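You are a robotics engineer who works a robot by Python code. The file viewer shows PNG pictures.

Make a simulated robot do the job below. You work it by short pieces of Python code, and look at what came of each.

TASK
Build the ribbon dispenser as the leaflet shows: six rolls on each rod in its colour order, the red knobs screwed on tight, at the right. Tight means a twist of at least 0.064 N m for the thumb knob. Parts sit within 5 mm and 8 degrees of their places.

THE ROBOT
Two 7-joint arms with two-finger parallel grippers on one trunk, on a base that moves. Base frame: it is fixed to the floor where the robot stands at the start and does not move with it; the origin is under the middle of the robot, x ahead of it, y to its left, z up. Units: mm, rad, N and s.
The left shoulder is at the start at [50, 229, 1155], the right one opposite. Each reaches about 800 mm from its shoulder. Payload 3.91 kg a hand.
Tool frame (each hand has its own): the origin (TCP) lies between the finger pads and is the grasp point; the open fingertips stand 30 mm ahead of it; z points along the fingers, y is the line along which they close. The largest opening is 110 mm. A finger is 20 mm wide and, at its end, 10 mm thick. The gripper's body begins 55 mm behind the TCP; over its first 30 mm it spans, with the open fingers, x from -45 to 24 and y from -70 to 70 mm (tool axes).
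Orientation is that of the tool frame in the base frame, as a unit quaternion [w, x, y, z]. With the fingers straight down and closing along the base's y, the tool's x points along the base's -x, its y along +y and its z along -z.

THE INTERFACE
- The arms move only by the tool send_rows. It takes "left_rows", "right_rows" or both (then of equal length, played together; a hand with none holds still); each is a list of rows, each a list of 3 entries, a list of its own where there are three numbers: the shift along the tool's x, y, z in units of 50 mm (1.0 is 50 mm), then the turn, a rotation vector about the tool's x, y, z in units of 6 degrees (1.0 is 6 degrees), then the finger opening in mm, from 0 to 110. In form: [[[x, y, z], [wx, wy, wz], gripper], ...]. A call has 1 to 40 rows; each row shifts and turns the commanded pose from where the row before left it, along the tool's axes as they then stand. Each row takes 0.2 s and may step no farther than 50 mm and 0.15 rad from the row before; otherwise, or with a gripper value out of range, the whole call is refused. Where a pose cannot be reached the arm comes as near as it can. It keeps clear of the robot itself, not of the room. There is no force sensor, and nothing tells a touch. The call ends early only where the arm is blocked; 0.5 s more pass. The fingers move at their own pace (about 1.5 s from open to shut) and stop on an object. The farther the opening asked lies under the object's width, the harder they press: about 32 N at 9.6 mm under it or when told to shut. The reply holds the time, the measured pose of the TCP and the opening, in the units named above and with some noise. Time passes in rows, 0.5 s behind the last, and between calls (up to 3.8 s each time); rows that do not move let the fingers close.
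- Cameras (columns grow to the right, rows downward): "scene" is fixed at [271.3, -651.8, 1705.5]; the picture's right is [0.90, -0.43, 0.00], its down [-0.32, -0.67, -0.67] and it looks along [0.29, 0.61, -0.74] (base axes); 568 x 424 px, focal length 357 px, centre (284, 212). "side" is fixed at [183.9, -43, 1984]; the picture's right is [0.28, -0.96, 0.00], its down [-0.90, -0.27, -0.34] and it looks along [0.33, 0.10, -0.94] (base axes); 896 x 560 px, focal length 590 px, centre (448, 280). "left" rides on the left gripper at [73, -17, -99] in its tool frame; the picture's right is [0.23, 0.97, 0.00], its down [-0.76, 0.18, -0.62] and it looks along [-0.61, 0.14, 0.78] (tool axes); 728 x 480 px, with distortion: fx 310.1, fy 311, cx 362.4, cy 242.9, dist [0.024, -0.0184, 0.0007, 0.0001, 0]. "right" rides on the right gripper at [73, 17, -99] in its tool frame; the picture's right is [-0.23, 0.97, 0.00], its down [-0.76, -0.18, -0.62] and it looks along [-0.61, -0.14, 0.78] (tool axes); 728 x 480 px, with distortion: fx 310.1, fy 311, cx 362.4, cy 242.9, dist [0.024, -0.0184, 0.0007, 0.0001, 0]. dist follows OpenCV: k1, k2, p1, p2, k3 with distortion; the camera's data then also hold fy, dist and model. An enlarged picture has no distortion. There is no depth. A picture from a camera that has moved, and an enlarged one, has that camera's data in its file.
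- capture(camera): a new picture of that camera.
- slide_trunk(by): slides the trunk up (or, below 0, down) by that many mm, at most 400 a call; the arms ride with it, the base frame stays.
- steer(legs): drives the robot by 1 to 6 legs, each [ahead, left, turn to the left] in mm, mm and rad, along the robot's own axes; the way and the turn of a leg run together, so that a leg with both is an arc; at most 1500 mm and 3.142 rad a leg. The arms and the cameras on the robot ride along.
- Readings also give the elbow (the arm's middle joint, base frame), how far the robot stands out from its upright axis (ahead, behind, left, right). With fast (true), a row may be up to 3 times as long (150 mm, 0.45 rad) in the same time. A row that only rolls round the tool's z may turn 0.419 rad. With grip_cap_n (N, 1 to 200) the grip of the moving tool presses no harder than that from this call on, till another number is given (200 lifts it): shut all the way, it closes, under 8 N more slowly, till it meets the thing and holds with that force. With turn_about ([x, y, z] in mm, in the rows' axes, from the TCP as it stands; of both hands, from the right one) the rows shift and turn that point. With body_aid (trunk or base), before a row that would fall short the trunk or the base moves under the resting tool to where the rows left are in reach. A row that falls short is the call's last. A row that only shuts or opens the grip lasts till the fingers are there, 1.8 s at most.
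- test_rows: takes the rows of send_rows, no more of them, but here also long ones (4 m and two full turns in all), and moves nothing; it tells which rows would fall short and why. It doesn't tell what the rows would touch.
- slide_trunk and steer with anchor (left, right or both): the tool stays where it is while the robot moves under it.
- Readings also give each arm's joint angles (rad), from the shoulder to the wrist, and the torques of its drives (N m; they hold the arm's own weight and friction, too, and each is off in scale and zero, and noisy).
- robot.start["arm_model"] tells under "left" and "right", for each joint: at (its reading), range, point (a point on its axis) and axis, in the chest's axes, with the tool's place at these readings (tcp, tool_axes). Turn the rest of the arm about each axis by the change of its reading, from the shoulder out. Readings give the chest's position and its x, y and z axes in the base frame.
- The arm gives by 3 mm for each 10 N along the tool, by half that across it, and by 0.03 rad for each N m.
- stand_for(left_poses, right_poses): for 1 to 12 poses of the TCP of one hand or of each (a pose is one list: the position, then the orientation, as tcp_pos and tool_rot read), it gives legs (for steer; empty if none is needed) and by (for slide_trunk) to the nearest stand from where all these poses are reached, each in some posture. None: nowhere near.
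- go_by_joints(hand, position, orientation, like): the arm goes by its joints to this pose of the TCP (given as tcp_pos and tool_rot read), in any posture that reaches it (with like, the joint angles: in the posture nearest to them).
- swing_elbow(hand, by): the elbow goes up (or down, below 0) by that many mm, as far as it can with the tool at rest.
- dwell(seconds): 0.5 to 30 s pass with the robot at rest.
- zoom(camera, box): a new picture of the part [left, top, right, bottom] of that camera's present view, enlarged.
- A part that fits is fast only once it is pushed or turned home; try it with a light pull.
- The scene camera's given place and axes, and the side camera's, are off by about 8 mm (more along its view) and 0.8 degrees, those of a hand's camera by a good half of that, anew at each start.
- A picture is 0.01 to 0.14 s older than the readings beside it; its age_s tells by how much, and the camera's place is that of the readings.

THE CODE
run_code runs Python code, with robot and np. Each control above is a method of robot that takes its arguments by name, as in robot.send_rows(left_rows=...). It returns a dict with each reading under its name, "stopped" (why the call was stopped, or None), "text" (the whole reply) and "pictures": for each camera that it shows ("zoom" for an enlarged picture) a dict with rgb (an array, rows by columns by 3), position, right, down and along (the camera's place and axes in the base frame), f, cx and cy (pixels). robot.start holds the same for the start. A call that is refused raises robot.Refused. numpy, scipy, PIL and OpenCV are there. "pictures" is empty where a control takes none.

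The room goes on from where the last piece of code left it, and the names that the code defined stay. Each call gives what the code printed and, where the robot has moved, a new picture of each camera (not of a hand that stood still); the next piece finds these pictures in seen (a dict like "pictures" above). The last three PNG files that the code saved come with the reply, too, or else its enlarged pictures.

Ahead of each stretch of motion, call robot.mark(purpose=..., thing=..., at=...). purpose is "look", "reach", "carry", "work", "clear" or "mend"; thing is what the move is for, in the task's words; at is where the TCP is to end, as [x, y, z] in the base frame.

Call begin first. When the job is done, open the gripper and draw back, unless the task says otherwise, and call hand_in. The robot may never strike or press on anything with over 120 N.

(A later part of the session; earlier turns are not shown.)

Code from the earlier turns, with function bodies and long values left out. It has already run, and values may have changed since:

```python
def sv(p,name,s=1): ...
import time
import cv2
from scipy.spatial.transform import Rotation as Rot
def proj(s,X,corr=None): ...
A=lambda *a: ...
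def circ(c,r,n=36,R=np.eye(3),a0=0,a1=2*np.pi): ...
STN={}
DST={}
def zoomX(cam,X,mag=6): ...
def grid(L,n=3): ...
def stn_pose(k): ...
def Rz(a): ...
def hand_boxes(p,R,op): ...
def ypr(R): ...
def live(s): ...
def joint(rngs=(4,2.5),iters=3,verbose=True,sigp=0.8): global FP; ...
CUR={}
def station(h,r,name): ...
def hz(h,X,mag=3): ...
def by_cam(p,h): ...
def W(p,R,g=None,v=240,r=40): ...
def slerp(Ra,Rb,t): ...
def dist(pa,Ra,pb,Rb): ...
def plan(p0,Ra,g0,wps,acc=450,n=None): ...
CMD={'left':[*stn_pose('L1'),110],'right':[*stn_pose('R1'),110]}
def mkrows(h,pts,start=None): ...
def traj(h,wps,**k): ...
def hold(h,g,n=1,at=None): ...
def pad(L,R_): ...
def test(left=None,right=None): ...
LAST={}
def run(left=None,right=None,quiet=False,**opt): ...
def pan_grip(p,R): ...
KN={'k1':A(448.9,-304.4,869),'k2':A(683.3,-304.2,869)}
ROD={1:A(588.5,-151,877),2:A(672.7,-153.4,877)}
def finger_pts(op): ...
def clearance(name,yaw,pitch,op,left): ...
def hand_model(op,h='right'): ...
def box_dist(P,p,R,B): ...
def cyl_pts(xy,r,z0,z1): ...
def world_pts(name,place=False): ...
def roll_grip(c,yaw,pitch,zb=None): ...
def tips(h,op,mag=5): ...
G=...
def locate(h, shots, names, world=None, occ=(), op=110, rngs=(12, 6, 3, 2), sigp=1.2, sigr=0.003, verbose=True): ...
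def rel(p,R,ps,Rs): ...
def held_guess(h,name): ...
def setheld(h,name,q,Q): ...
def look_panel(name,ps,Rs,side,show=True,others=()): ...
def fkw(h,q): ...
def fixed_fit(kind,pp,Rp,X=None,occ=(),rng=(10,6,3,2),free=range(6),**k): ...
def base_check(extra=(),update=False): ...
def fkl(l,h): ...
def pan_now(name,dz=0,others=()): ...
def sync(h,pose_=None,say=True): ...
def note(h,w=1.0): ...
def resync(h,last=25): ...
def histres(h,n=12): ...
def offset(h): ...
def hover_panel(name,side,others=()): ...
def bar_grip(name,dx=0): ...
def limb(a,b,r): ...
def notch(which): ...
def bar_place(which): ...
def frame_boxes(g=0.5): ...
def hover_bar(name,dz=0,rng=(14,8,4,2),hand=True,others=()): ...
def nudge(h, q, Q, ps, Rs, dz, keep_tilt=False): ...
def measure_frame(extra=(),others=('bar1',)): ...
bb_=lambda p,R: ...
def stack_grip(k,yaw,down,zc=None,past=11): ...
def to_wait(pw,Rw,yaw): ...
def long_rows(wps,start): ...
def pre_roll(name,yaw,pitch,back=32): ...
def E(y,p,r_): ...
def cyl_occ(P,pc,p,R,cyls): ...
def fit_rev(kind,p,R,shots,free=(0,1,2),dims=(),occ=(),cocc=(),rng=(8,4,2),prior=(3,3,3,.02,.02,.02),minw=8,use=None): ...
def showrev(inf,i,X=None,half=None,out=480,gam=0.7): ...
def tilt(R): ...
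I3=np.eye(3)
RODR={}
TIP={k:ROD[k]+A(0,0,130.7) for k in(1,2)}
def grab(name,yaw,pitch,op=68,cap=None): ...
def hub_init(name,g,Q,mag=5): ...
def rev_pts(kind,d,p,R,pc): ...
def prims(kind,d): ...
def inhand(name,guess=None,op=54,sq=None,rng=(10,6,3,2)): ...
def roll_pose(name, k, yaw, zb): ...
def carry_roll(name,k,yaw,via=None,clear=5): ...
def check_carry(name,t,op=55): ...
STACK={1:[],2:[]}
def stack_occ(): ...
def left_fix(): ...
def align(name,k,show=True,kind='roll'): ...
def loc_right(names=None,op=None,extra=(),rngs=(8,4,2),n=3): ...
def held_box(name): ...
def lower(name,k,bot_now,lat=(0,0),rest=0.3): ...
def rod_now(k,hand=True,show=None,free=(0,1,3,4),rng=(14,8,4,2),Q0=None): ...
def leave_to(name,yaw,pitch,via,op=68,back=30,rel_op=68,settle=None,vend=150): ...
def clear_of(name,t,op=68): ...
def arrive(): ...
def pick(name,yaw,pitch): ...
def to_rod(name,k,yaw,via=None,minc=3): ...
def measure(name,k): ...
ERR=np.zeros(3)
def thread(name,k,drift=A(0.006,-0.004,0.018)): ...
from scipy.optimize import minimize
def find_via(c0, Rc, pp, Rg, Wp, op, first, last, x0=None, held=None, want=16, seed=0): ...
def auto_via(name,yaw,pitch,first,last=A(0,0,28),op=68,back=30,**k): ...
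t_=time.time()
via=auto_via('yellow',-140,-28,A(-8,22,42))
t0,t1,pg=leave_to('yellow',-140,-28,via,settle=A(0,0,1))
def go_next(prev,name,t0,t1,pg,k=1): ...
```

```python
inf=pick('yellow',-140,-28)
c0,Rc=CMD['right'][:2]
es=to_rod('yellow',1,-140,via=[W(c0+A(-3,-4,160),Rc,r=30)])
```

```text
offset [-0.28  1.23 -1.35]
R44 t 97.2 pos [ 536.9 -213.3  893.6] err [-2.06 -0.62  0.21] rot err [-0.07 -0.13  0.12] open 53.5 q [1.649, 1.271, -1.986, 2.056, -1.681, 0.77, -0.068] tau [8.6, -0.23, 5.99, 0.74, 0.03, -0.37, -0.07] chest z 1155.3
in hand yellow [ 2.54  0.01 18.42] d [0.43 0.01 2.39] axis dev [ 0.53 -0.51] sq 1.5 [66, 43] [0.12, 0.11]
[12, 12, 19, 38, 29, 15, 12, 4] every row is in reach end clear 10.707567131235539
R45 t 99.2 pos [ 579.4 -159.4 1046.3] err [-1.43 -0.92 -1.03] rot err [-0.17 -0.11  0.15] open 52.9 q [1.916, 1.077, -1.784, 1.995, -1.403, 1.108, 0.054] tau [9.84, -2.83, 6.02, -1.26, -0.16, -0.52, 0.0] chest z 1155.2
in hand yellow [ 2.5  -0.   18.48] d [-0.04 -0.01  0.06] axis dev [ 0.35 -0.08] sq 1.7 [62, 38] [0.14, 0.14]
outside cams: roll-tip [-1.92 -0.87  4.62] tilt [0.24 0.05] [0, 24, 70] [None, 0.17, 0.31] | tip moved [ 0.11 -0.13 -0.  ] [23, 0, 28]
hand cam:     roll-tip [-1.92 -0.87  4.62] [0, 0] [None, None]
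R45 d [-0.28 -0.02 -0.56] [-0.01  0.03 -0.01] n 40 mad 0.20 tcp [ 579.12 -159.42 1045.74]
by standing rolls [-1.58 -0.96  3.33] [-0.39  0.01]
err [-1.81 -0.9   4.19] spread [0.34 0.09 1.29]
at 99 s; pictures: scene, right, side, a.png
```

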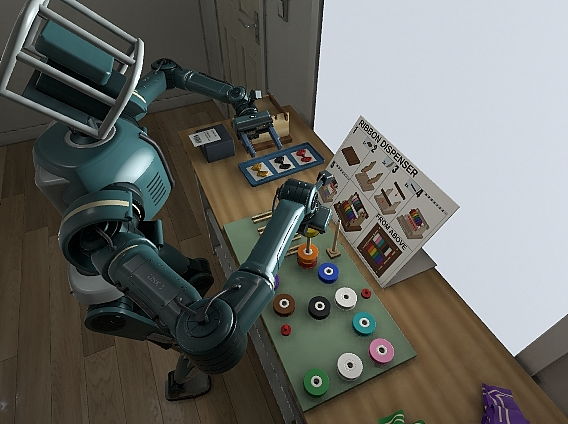

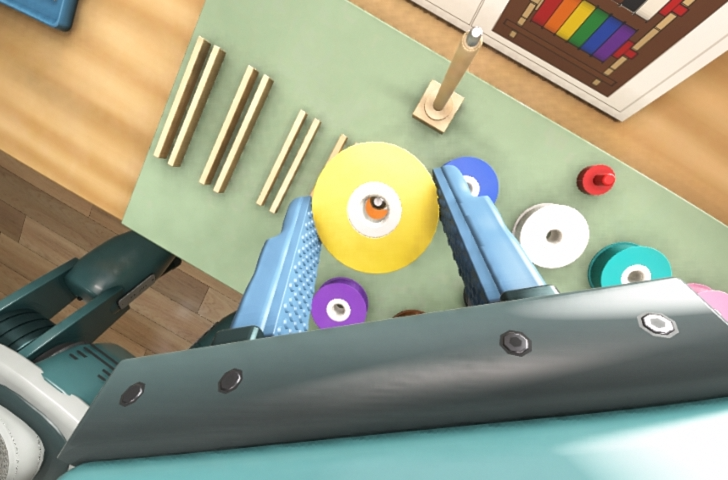

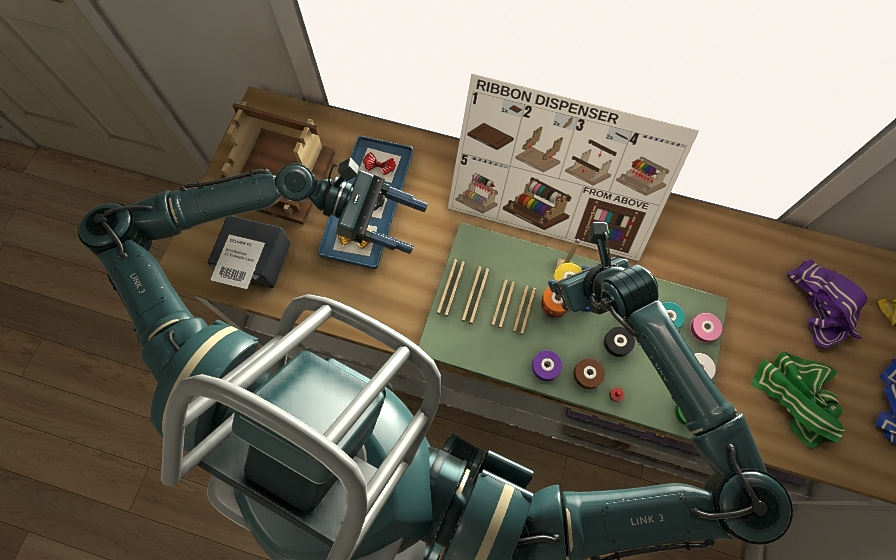

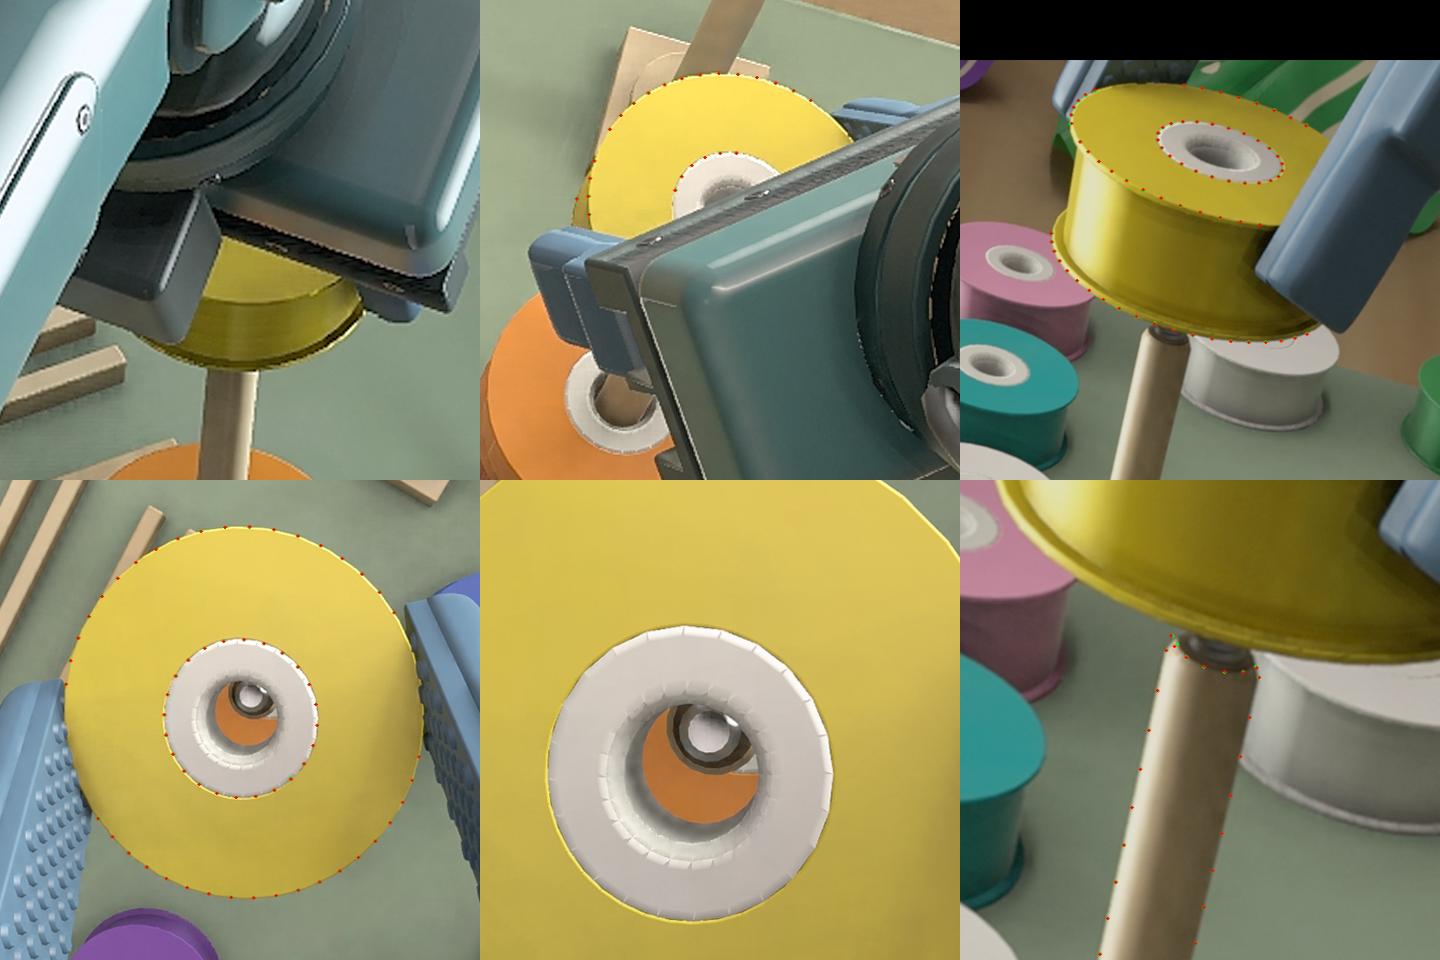

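```python
q=thread('yellow',1,drift=A(0.003,-0.002,0.005))
assert abs(q[2]-(ROD[1][2]+20.1*3))<3
via=auto_via('green',-135,-25,A(-17,-15,45))
t0,t1,pg=leave_to('green',-135,-25,via)
c=clear_of('green',t1+[(pg,t1[-1][1],68)]); tx=test(right=t0+t1+[(pg,t1[-1][1],68)]); print(c,tx)
assert min(c[2:])>7 and 'every' in tx
go_next('yellow','green',t0,t1,pg)
```

```text
R46 t 101.0 pos [ 581.8 -157.6  951.5] err [-0.73 -0.3  -0.67] rot err [ 0.   -0.16  0.07] open 52.9 q [1.726, 1.065, -1.885, 2.004, -1.611, 0.897, 0.089] tau [10.3, -1.49, 5.96, -0.25, -0.11, -0.47, 0.0] chest z 1157.9
in hand yellow [ 2.49  0.01 18.53] d [-0.01  0.01  0.05] axis dev [ 0.06 -0.35] sq 1.8 [57, 32] [0.12, 0.11]
roll over its place [-0.17  0.58  0.76] [0.42 0.07] [0, 22, 58] [None, 0.17, 0.29]
[([566.0, -172.0, 997.0], 0.0), ([532.0, -254.0, 984.0], 0.29), ([502.0, -325.0, 972.0], 0.55), ([450.0, -449.0, 950.0], 1.0)]
[5, 16, 34, 52, 68, 61, 51, 48, 48, 34, 28, 19] every row is in reach
R48 t 104.3 pos [ 447.8 -450.   920.9] err [-2.67 -0.55 -1.37] rot err [0.01 0.   0.04] open 68.1 q [1.758, 1.677, -1.93, 1.618, -1.203, 1.178, -1.105] tau [4.53, -2.81, 6.14, 0.08, 0.24, -0.32, -0.03] chest z 1154.3
R48 d [0.6  1.46 0.94] [-0.03  0.03  0.15] n 153 mad 0.35 tcp [ 448.4  -448.54  921.84]
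offset [-2.06  0.91 -0.43]
rod 1 tip off [-0.19 -0.04 -0.  ] tilt [-0.09 -0.06] [47, 48, 41] [0.18, 0.13, 0.27]
at 104 s; pictures: scene, right, side, b.png, c.png
```

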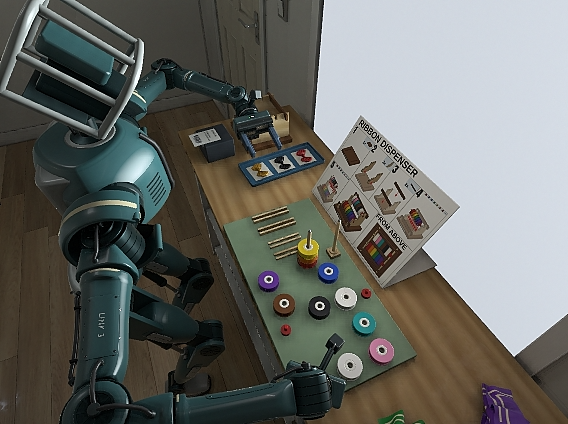

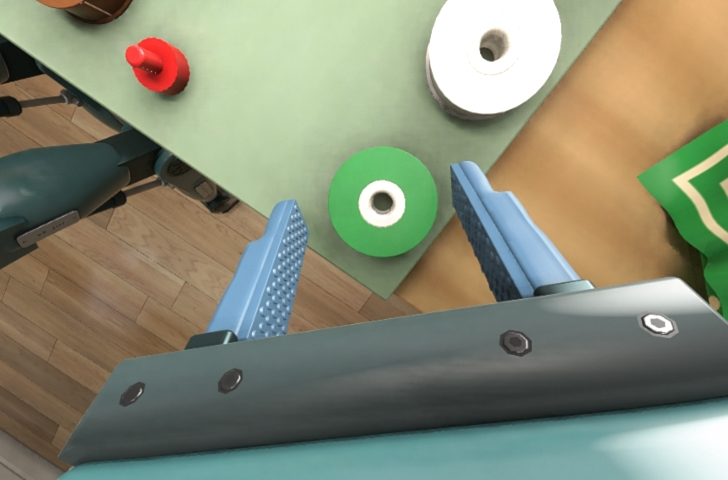

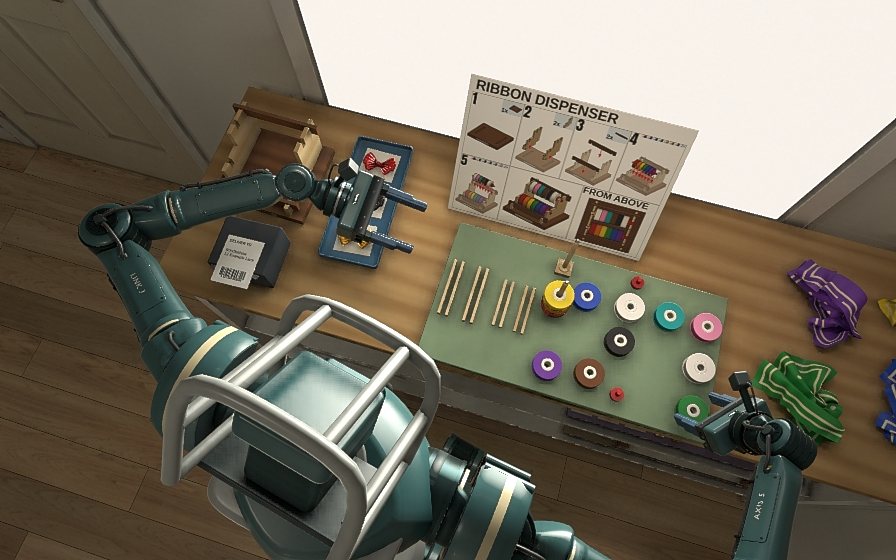

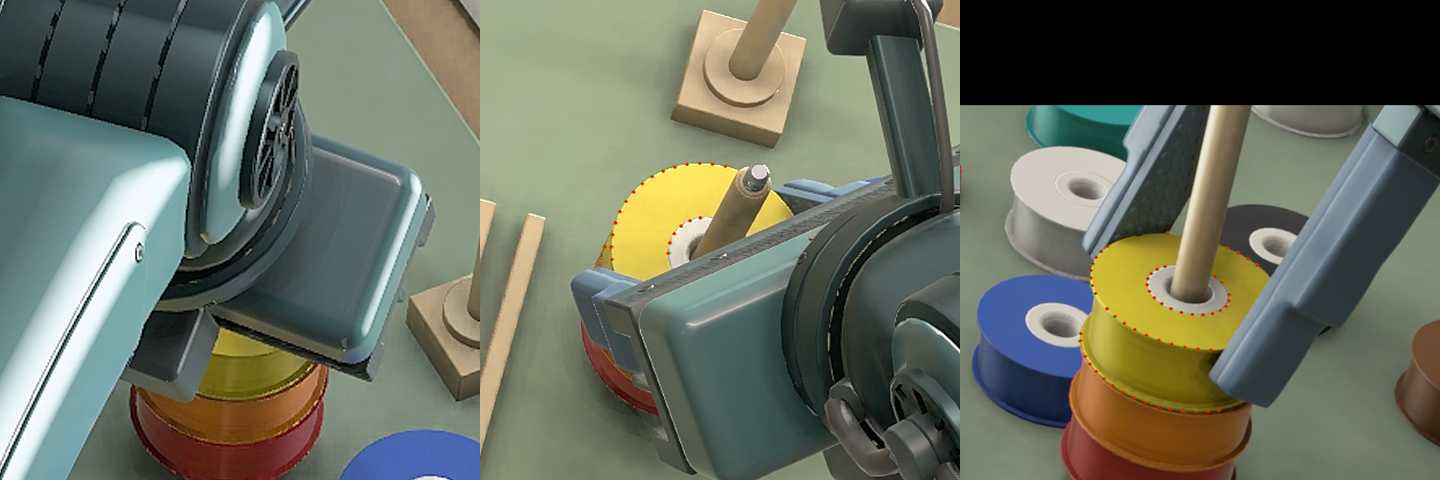

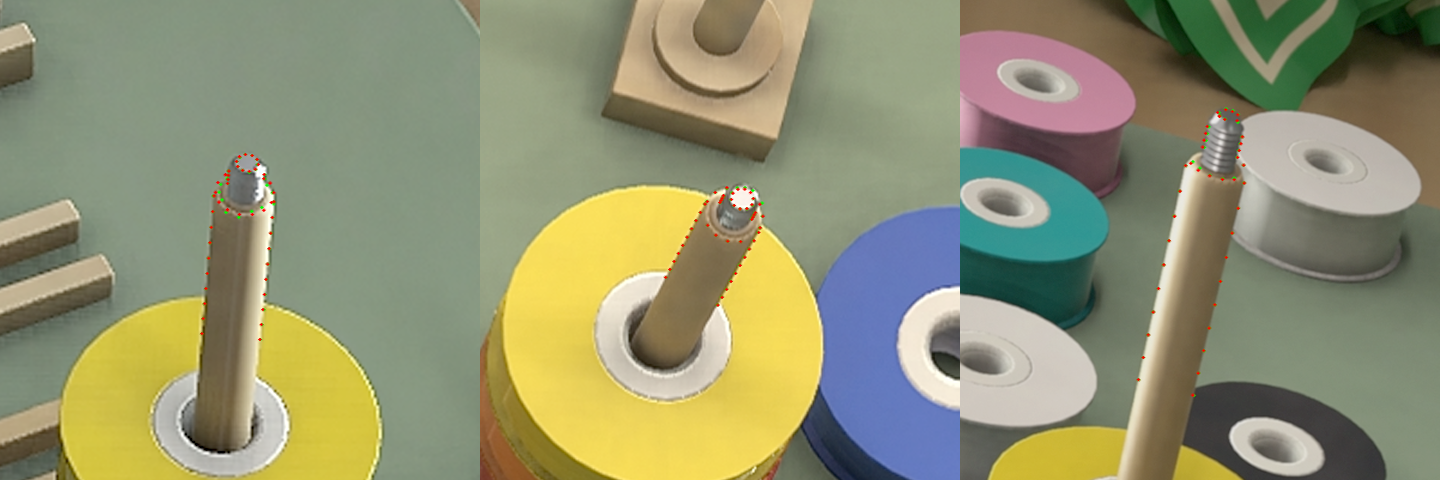

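```python
import inspect
pick('green',-135,-25)
es=to_rod('green',1,-100)
```

```text
offset [-2.06  0.91 -0.43]
R49 t 106.5 pos [ 451.2 -450.3  891.4] err [-1.33  0.06 -1.29] rot err [0.01 0.   0.04] open 52.8 q [1.703, 1.644, -1.977, 1.585, -1.169, 1.084, -1.152] tau [4.93, -1.77, 5.84, 0.4, 0.3, -0.2, 0.02] chest z 1154.2
in hand green [ 1.34 -0.01 16.22] d [-0.64 -0.01  0.48] axis dev [0.35 0.04] sq 1.5 [62, 38] [0.16, 0.27]
[21, 28, 50, 83, 114, 134, 122, 78, 35, 18, 12, 4] every row is in reach end clear 22.639642915581987
R50 t 109.3 pos [ 587.6 -160.6 1047.2] err [ 0.01 -1.31  0.85] rot err [ 0.11  0.08 -0.12] open 51.7 q [1.855, 0.962, -1.738, 1.721, -1.086, 1.312, -0.831] tau [11.83, -1.26, 5.93, -0.62, 0.19, -0.33, -0.05] chest z 1153.0
in hand green [ 1.61  0.07 15.73] d [ 0.27  0.08 -0.5 ] axis dev [-0.23  0.45] sq 2.5 [62, 38] [0.2, 0.32]
outside cams: roll-tip [-0.96 -1.56  7.64] tilt [0.2  0.32] [0, 43, 72] [None, 0.36, 0.23] | tip moved [ 0.04 -0.11 -0.  ] [0, 0, 31]
hand cam:     roll-tip [-0.96 -1.56  7.64] [0, 0] [None, None]
nothing in view
err [-0.96 -1.56  7.64] spread [0. 0. 0.]
at 109 s; pictures: scene, right, side, a.png
```

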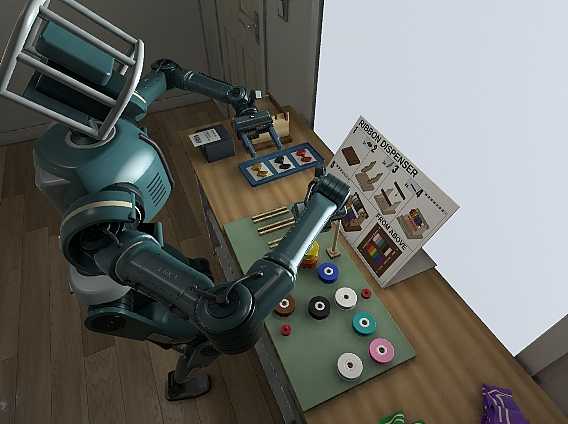

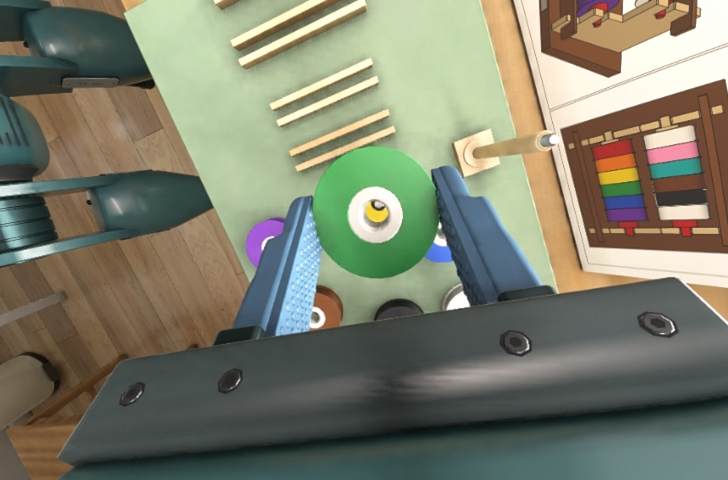

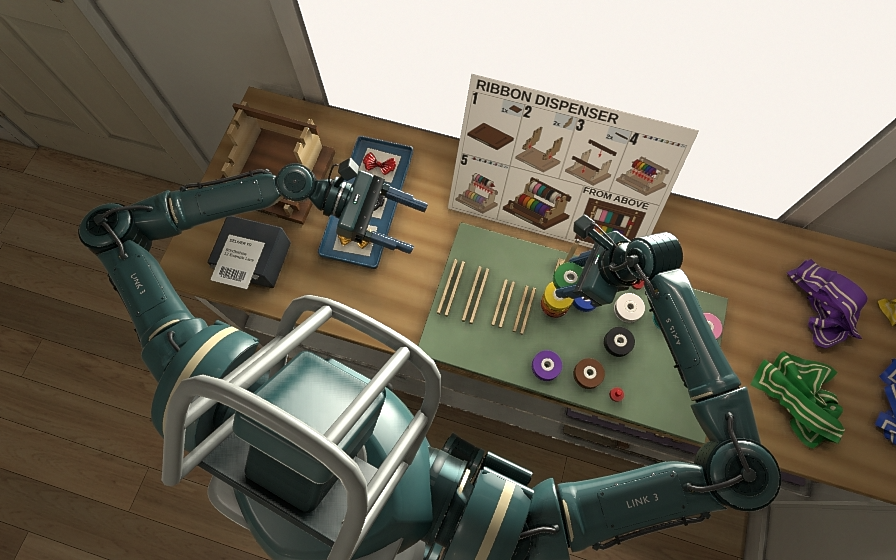

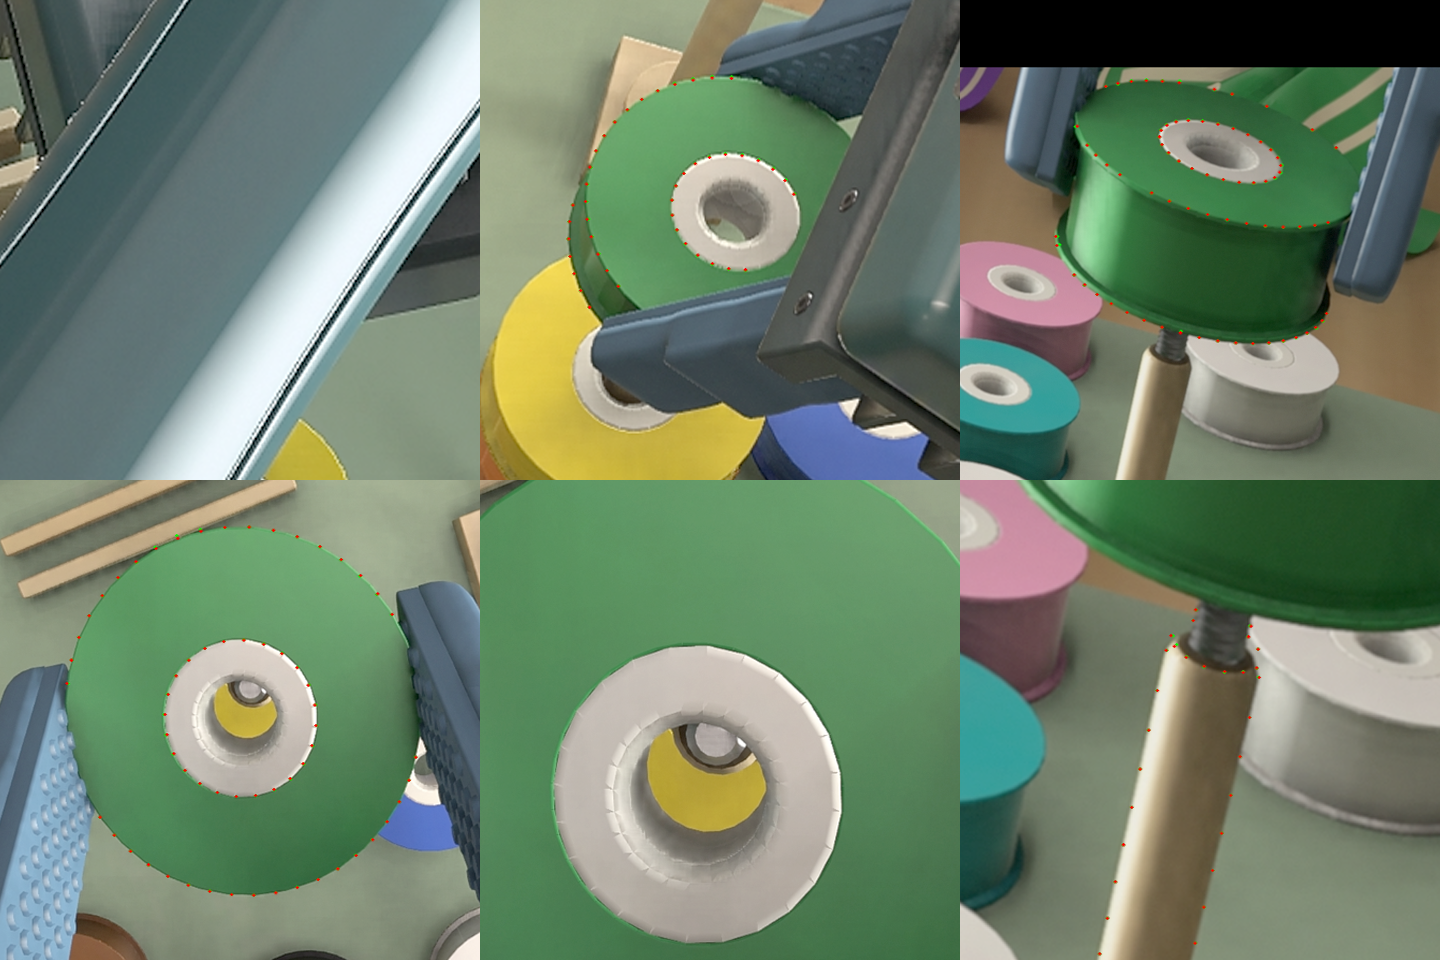

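```python
s=live(hz('right',TIP[1],6))
print(proj(s,TIP[1]), s['rgb'].shape)
im=s['rgb'].copy()
for z,r_ in((0,2.4),(-7.3,4.94)):
    P=circ(TIP[1]+A(0,0,z),r_,24)[0]
    for u in proj(s,P): cv2.circle(im,(int(round(u[0])),int(round(u[1]))),1,(255,0,0),-1)
u=proj(s,TIP[1]); 
sv(cv2.resize(im[int(u[1])-80:int(u[1])+80,int(u[0])-80:int(u[0])+80],None,fx=5,fy=5,interpolation=cv2.INTER_CUBIC),'a.png')
```

```text
[364.85 237.84] (479, 728, 3)
at 109 s; pictures: a.png
```

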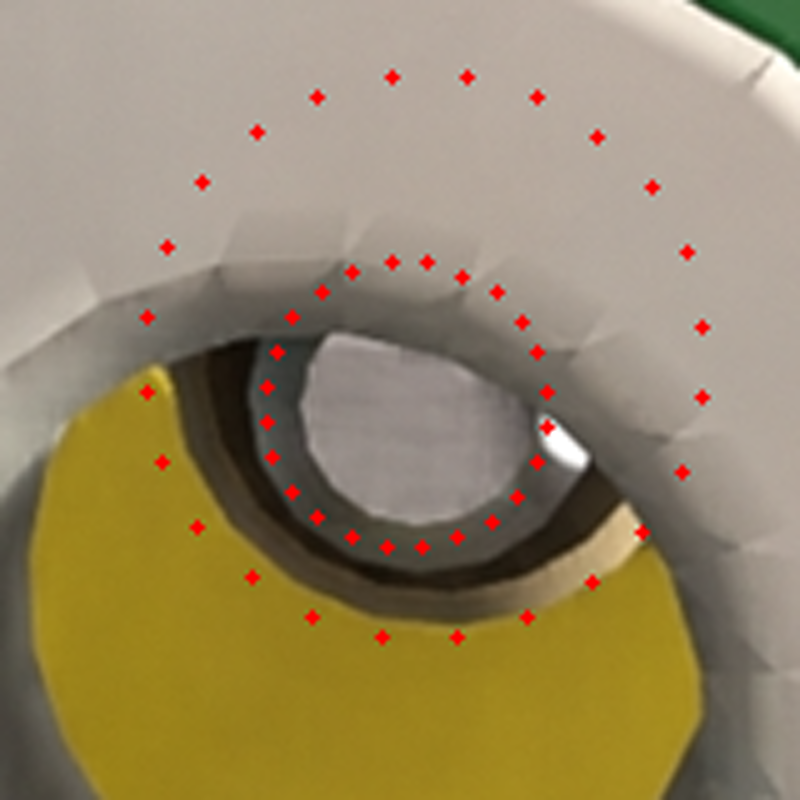

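```python
q=thread('green',1,drift=A(0.003,-0.002,0.005))
```

```text
R51 t 110.8 pos [ 587.2 -157.1  968.5] err [-1.31  0.43  0.58] rot err [ 0.27 -0.2  -0.43] open 51.7 q [1.712, 0.963, -1.803, 1.751, -1.185, 1.14, -0.864] tau [10.4, -0.9, 4.78, 0.65, 0.2, -0.11, 0.04] chest z 1156.5
in hand green [ 1.55  0.1  15.89] d [-0.06  0.03  0.17] axis dev [-0.33  0.3 ] sq 2.4 [59, 35] [0.2, 0.23]
roll over its place [-1.47  2.53  0.42] [0.29 0.15] [0, 39, 67] [None, 0.26, 0.13]
at 111 s; pictures: scene, right, side, b.png
```

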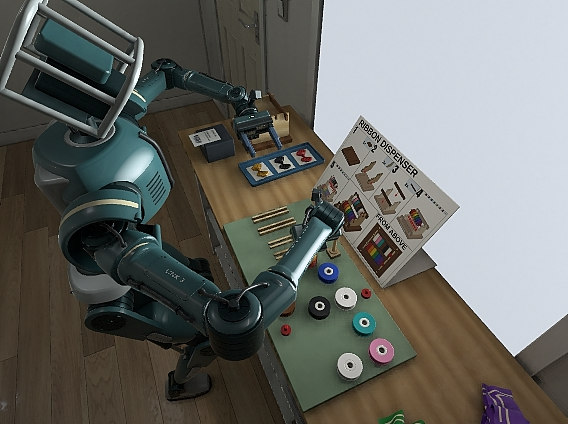

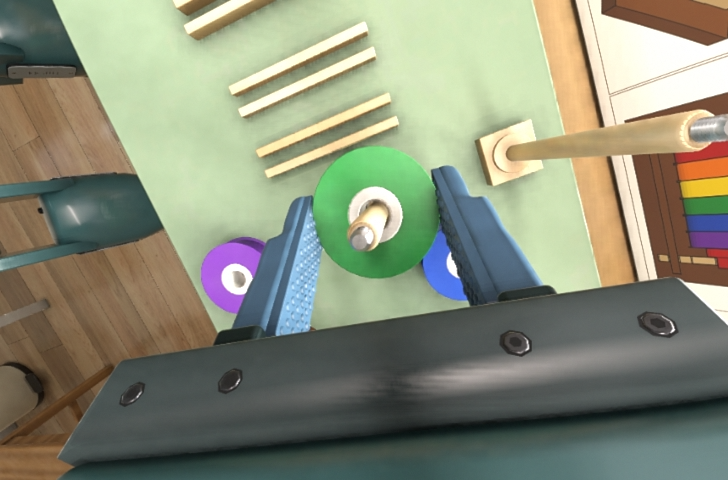

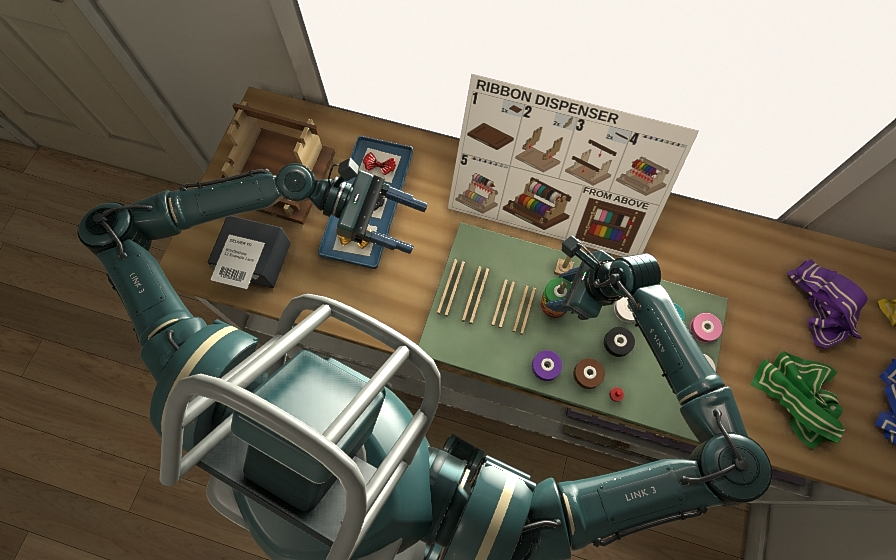

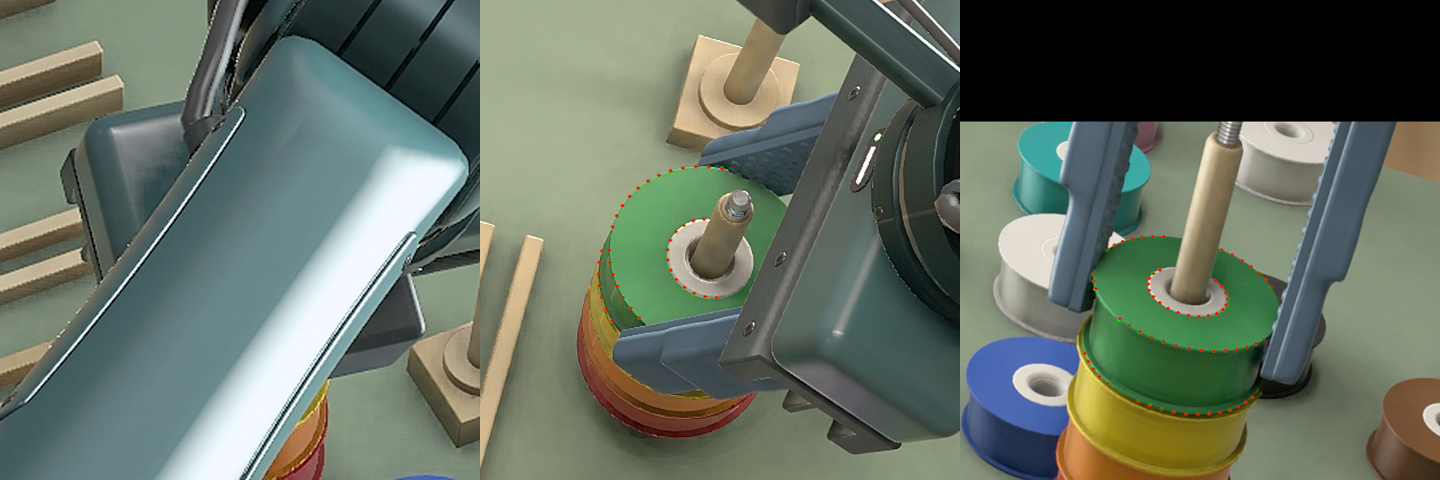

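```python
c0,Rc=CMD['right'][:2]
for yaw,pitch in((-80,-20),(-70,-20),(-90,-20),(-60,-20),(-100,-20),(-80,-25),(-70,-28),(-60,-28)):
    pg,Rg,pp=pre_roll('blue',yaw,pitch,30); Wp=world_pts('blue')
    print(yaw,pitch,[round(float(box_dist(Wp,pg+A(0,0,z),Rg,hand_model(68)).min()),1) for z in(0,15,30,60,90,120,150)])
via=auto_via('blue',-80,-20,A(0,-12,26))
t0,t1,pg=leave_to('blue',-80,-20,via,settle=A(0.9,-1.6,-0.3))
print(clear_of('blue',t1)); print([p.round(0).tolist() for p,_,_ in t1]); print(test(right=t0+t1))
```

```text
-80 -20 [15.6, 18.6, 23.4, 23.5, 23.4, 31.7, 33.0]
-70 -20 [9.2, 14.6, 26.8, 26.8, 26.8, 26.8, 28.3]
-90 -20 [7.9, 16.6, 17.3, 17.5, 17.4, 35.9, 39.4]
-60 -20 [6.1, 13.0, 21.9, 22.3, 24.0, 24.1, 25.8]
-100 -20 [2.9, 10.4, 10.4, 10.6, 10.5, 33.1, 34.7]
-80 -25 [15.4, 19.2, 22.9, 22.9, 23.1, 31.2, 33.0]
-70 -28 [10.2, 16.2, 26.3, 26.3, 26.3, 26.3, 28.7]
-60 -28 [8.3, 14.1, 23.9, 23.9, 23.9, 23.9, 26.6]
[([589.0, -170.0, 994.0], 0.0), ([575.0, -208.0, 1028.0], 0.42), ([588.0, -211.0, 1008.0], 0.57), ([625.0, -216.0, 950.0], 1.0)]
[4, 14, 35, 24, 22, 23, 23]
[[589.0, -162.0, 975.0], [586.0, -175.0, 997.0], [577.0, -204.0, 1023.0], [599.0, -212.0, 991.0], [620.0, -216.0, 956.0], [625.0, -216.0, 931.0], [625.0, -216.0, 922.0]]
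every row is in reach
at 111 s; pictures: scene, side
```

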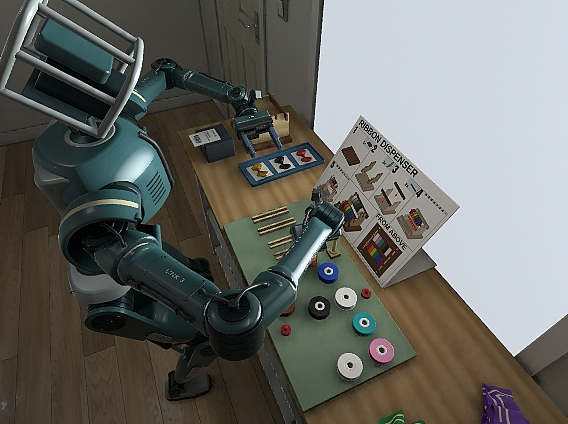

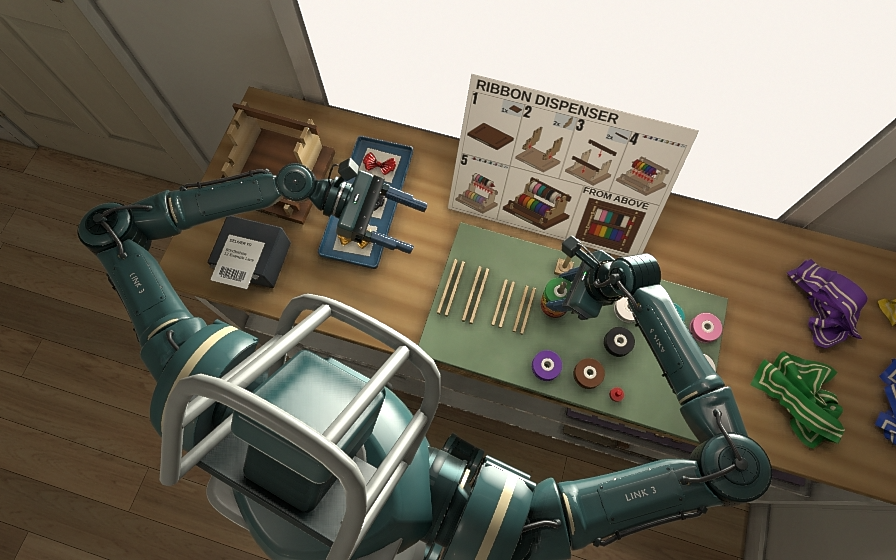

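```python
def dense(t,start=None,n=4):
    t=([start] if start else [])+list(t); o=[]
    for a,b in zip(t[:-1],t[1:]):
        for f in np.arange(1,n+1)/n: o.append((a[0]+(b[0]-a[0])*f,slerp(a[1],b[1],f),b[2]))
    return o
c=clear_of('blue',dense(t1,t0[-1])); print(c)
assert min(c[7:])>12
go_next('green','blue',t0,t1,pg,1)
```

```text
[4, 4, 4, 4, 4, 5, 9, 14, 21, 29, 32, 35, 38, 33, 28, 24, 21, 21, 21, 22, 22, 22, 23, 23, 23, 23, 23, 23]
R53 t 113.4 pos [ 623.4 -213.6  921.3] err [-1.68  2.79 -1.16] rot err [ 0.06 -0.24  0.26] open 67.8 q [1.592, 0.834, -1.791, 1.382, -1.168, 1.311, -1.443] tau [14.52, -0.05, 6.17, -0.05, 0.18, -0.01, -0.06] chest z 1157.1
R53 d [-0.99  0.06  0.6 ] [-0.22  0.02  0.04] n 177 mad 0.31 tcp [ 622.41 -213.54  921.9 ]
offset [-2.67  2.85 -0.56]
rod 1 tip off [-0.37  0.01 -0.  ] tilt [-0.15 -0.05] [0, 40, 33] [None, 0.24, 0.26]
at 113 s; pictures: scene, right, side, c.png
```

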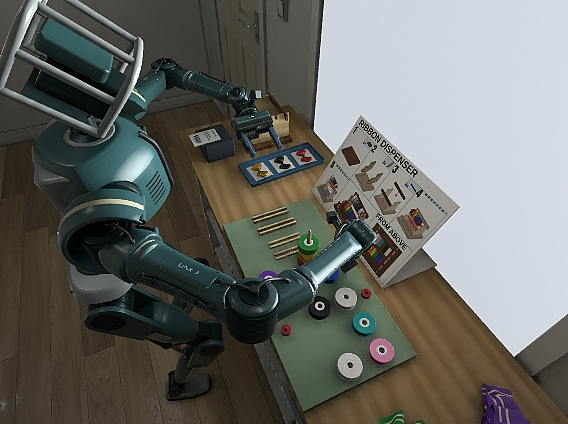

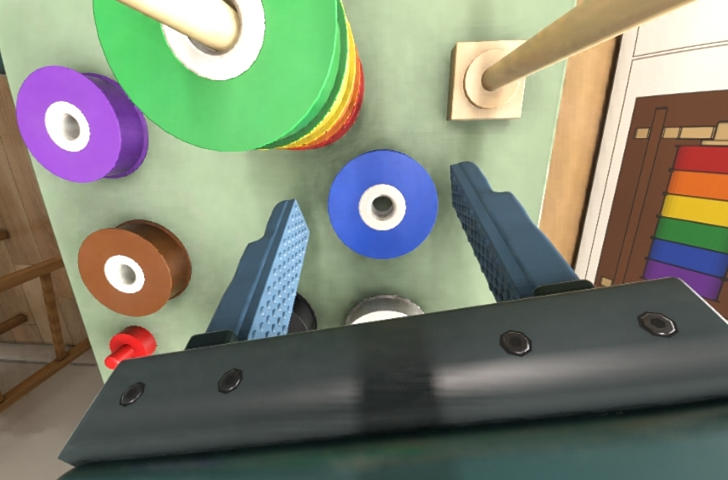

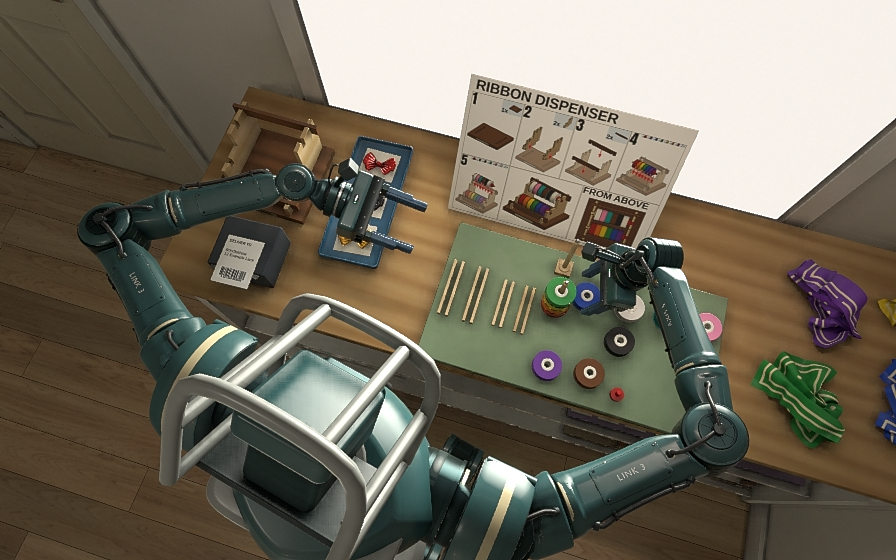

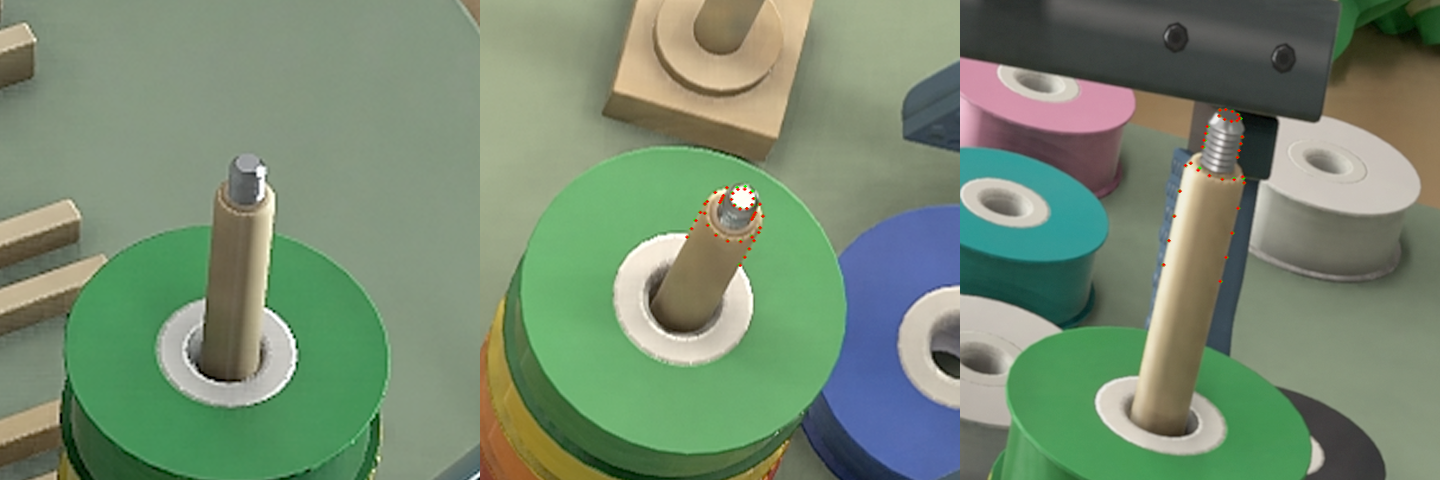

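```python
pick('blue',-80,-20)
c0,Rc=CMD['right'][:2]
via=[W(c0+A(2,-4,95),Rc,r=25),W(c0+A(-6,8,166),Rc,r=28)]
t,pt,Rt=carry_roll('blue',1,-88,via); print(check_carry('blue',dense(t,tuple(CMD['right']),3))); print([p.round(0).tolist() for p,_,_ in t])
```

```text
offset [-2.67  2.85 -0.56]
R54 t 115.9 pos [ 628.  -220.1  891.8] err [ 0.25 -0.85 -1.22] rot err [-0.05 -0.15  0.18] open 53.6 q [1.531, 0.812, -1.792, 1.323, -1.176, 1.272, -1.491] tau [13.38, -0.36, 5.56, -0.34, 0.32, 0.04, -0.12] chest z 1157.0
in hand blue [ 4.06  0.02 17.36] d [2.27 0.02 2.27] axis dev [-0.8  -0.21] sq 1.9 [66, 43] [0.18, 0.23]
[12, 12, 12, 12, 12, 12, 13, 14, 15, 14, 14, 21, 31, 28, 24, 15, 13, 17, 15, 13, 11, 9, 6, 4]
[[627.0, -219.0, 901.0], [628.0, -219.0, 924.0], [629.0, -221.0, 963.0], [628.0, -220.0, 1007.0], [621.0, -209.0, 1049.0], [601.0, -180.0, 1060.0], [590.0, -162.0, 1055.0], [589.0, -161.0, 1047.0]]
at 116 s; pictures: scene, right, side, 576_zoom.png, 577_zoom.png
```

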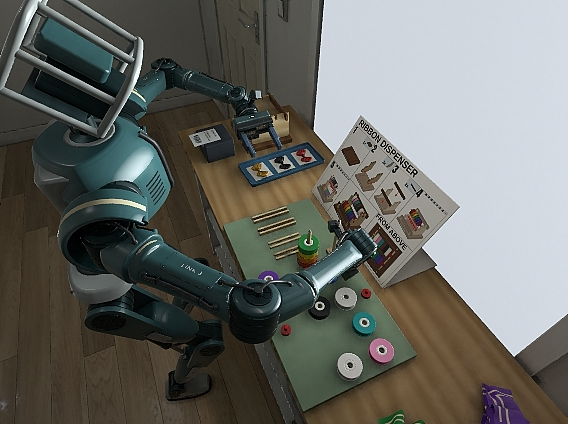

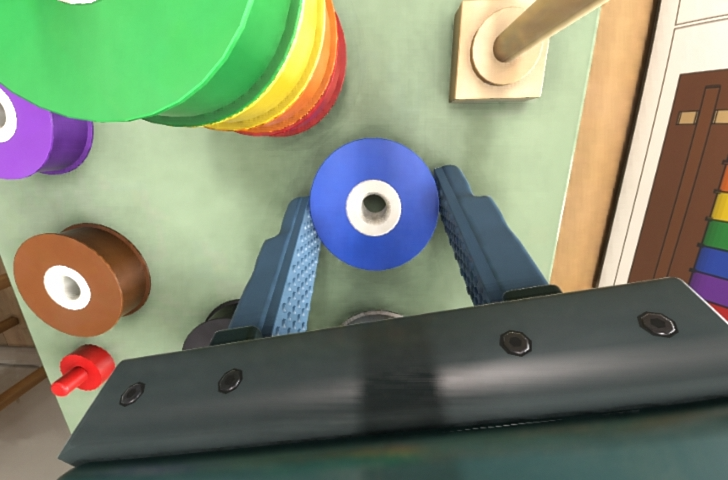

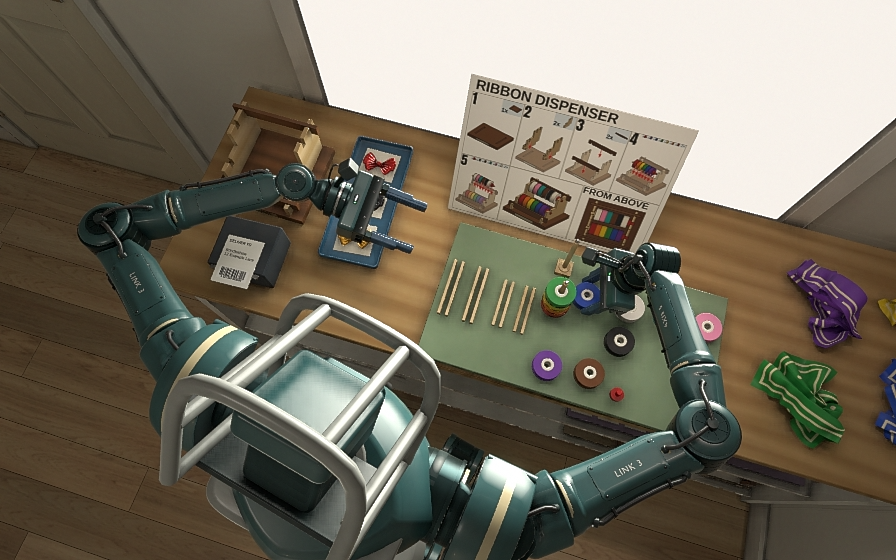

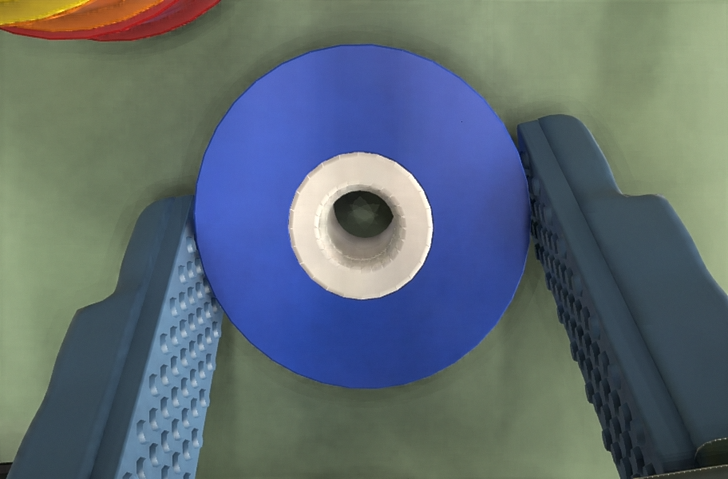

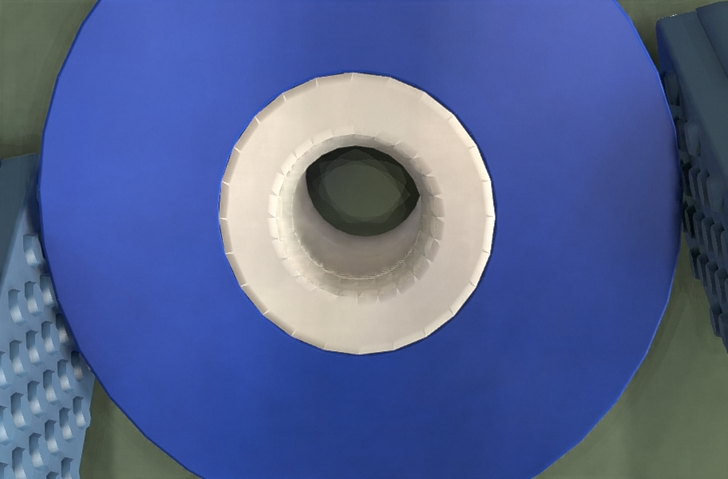

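```python
es=to_rod('blue',1,-88,via)
```

```text
[12, 12, 15, 21, 24, 17, 11, 4] every row is in reach end clear 28.56495099838752
R55 t 117.8 pos [ 590.2 -160.1 1045.8] err [ 1.02  1.22 -1.15] rot err [-0.03  0.07 -0.38] open 53.4 q [1.869, 0.885, -1.761, 1.642, -1.07, 1.412, -1.031] tau [12.33, -1.86, 6.11, -1.43, 0.37, -0.09, -0.05] chest z 1151.9
in hand blue [ 4.34  0.04 16.91] d [ 0.29  0.02 -0.44] axis dev [0.64 0.41] sq 2.1 [66, 42] [0.13, 0.14]
outside cams: roll-tip [0.54 0.57 5.55] tilt [ 0.3  -0.67] [0, 54, 83] [None, 0.45, 0.31] | tip moved [-0.09 -0.01 -0.  ] [0, 0, 28]
hand cam:     roll-tip [0.54 0.57 5.55] [0, 0] [None, None]
R55 d [ 0.11 -1.73  0.65] [-0.01 -0.01  0.03] n 49 mad 0.25 tcp [ 590.31 -161.83 1046.45]
by standing rolls [ 1.02 -0.2   5.01] [ 0.5  -0.59]
err [0.7  0.31 5.37] spread [0.48 0.77 0.54]
at 118 s; pictures: scene, right, side, a.png
```

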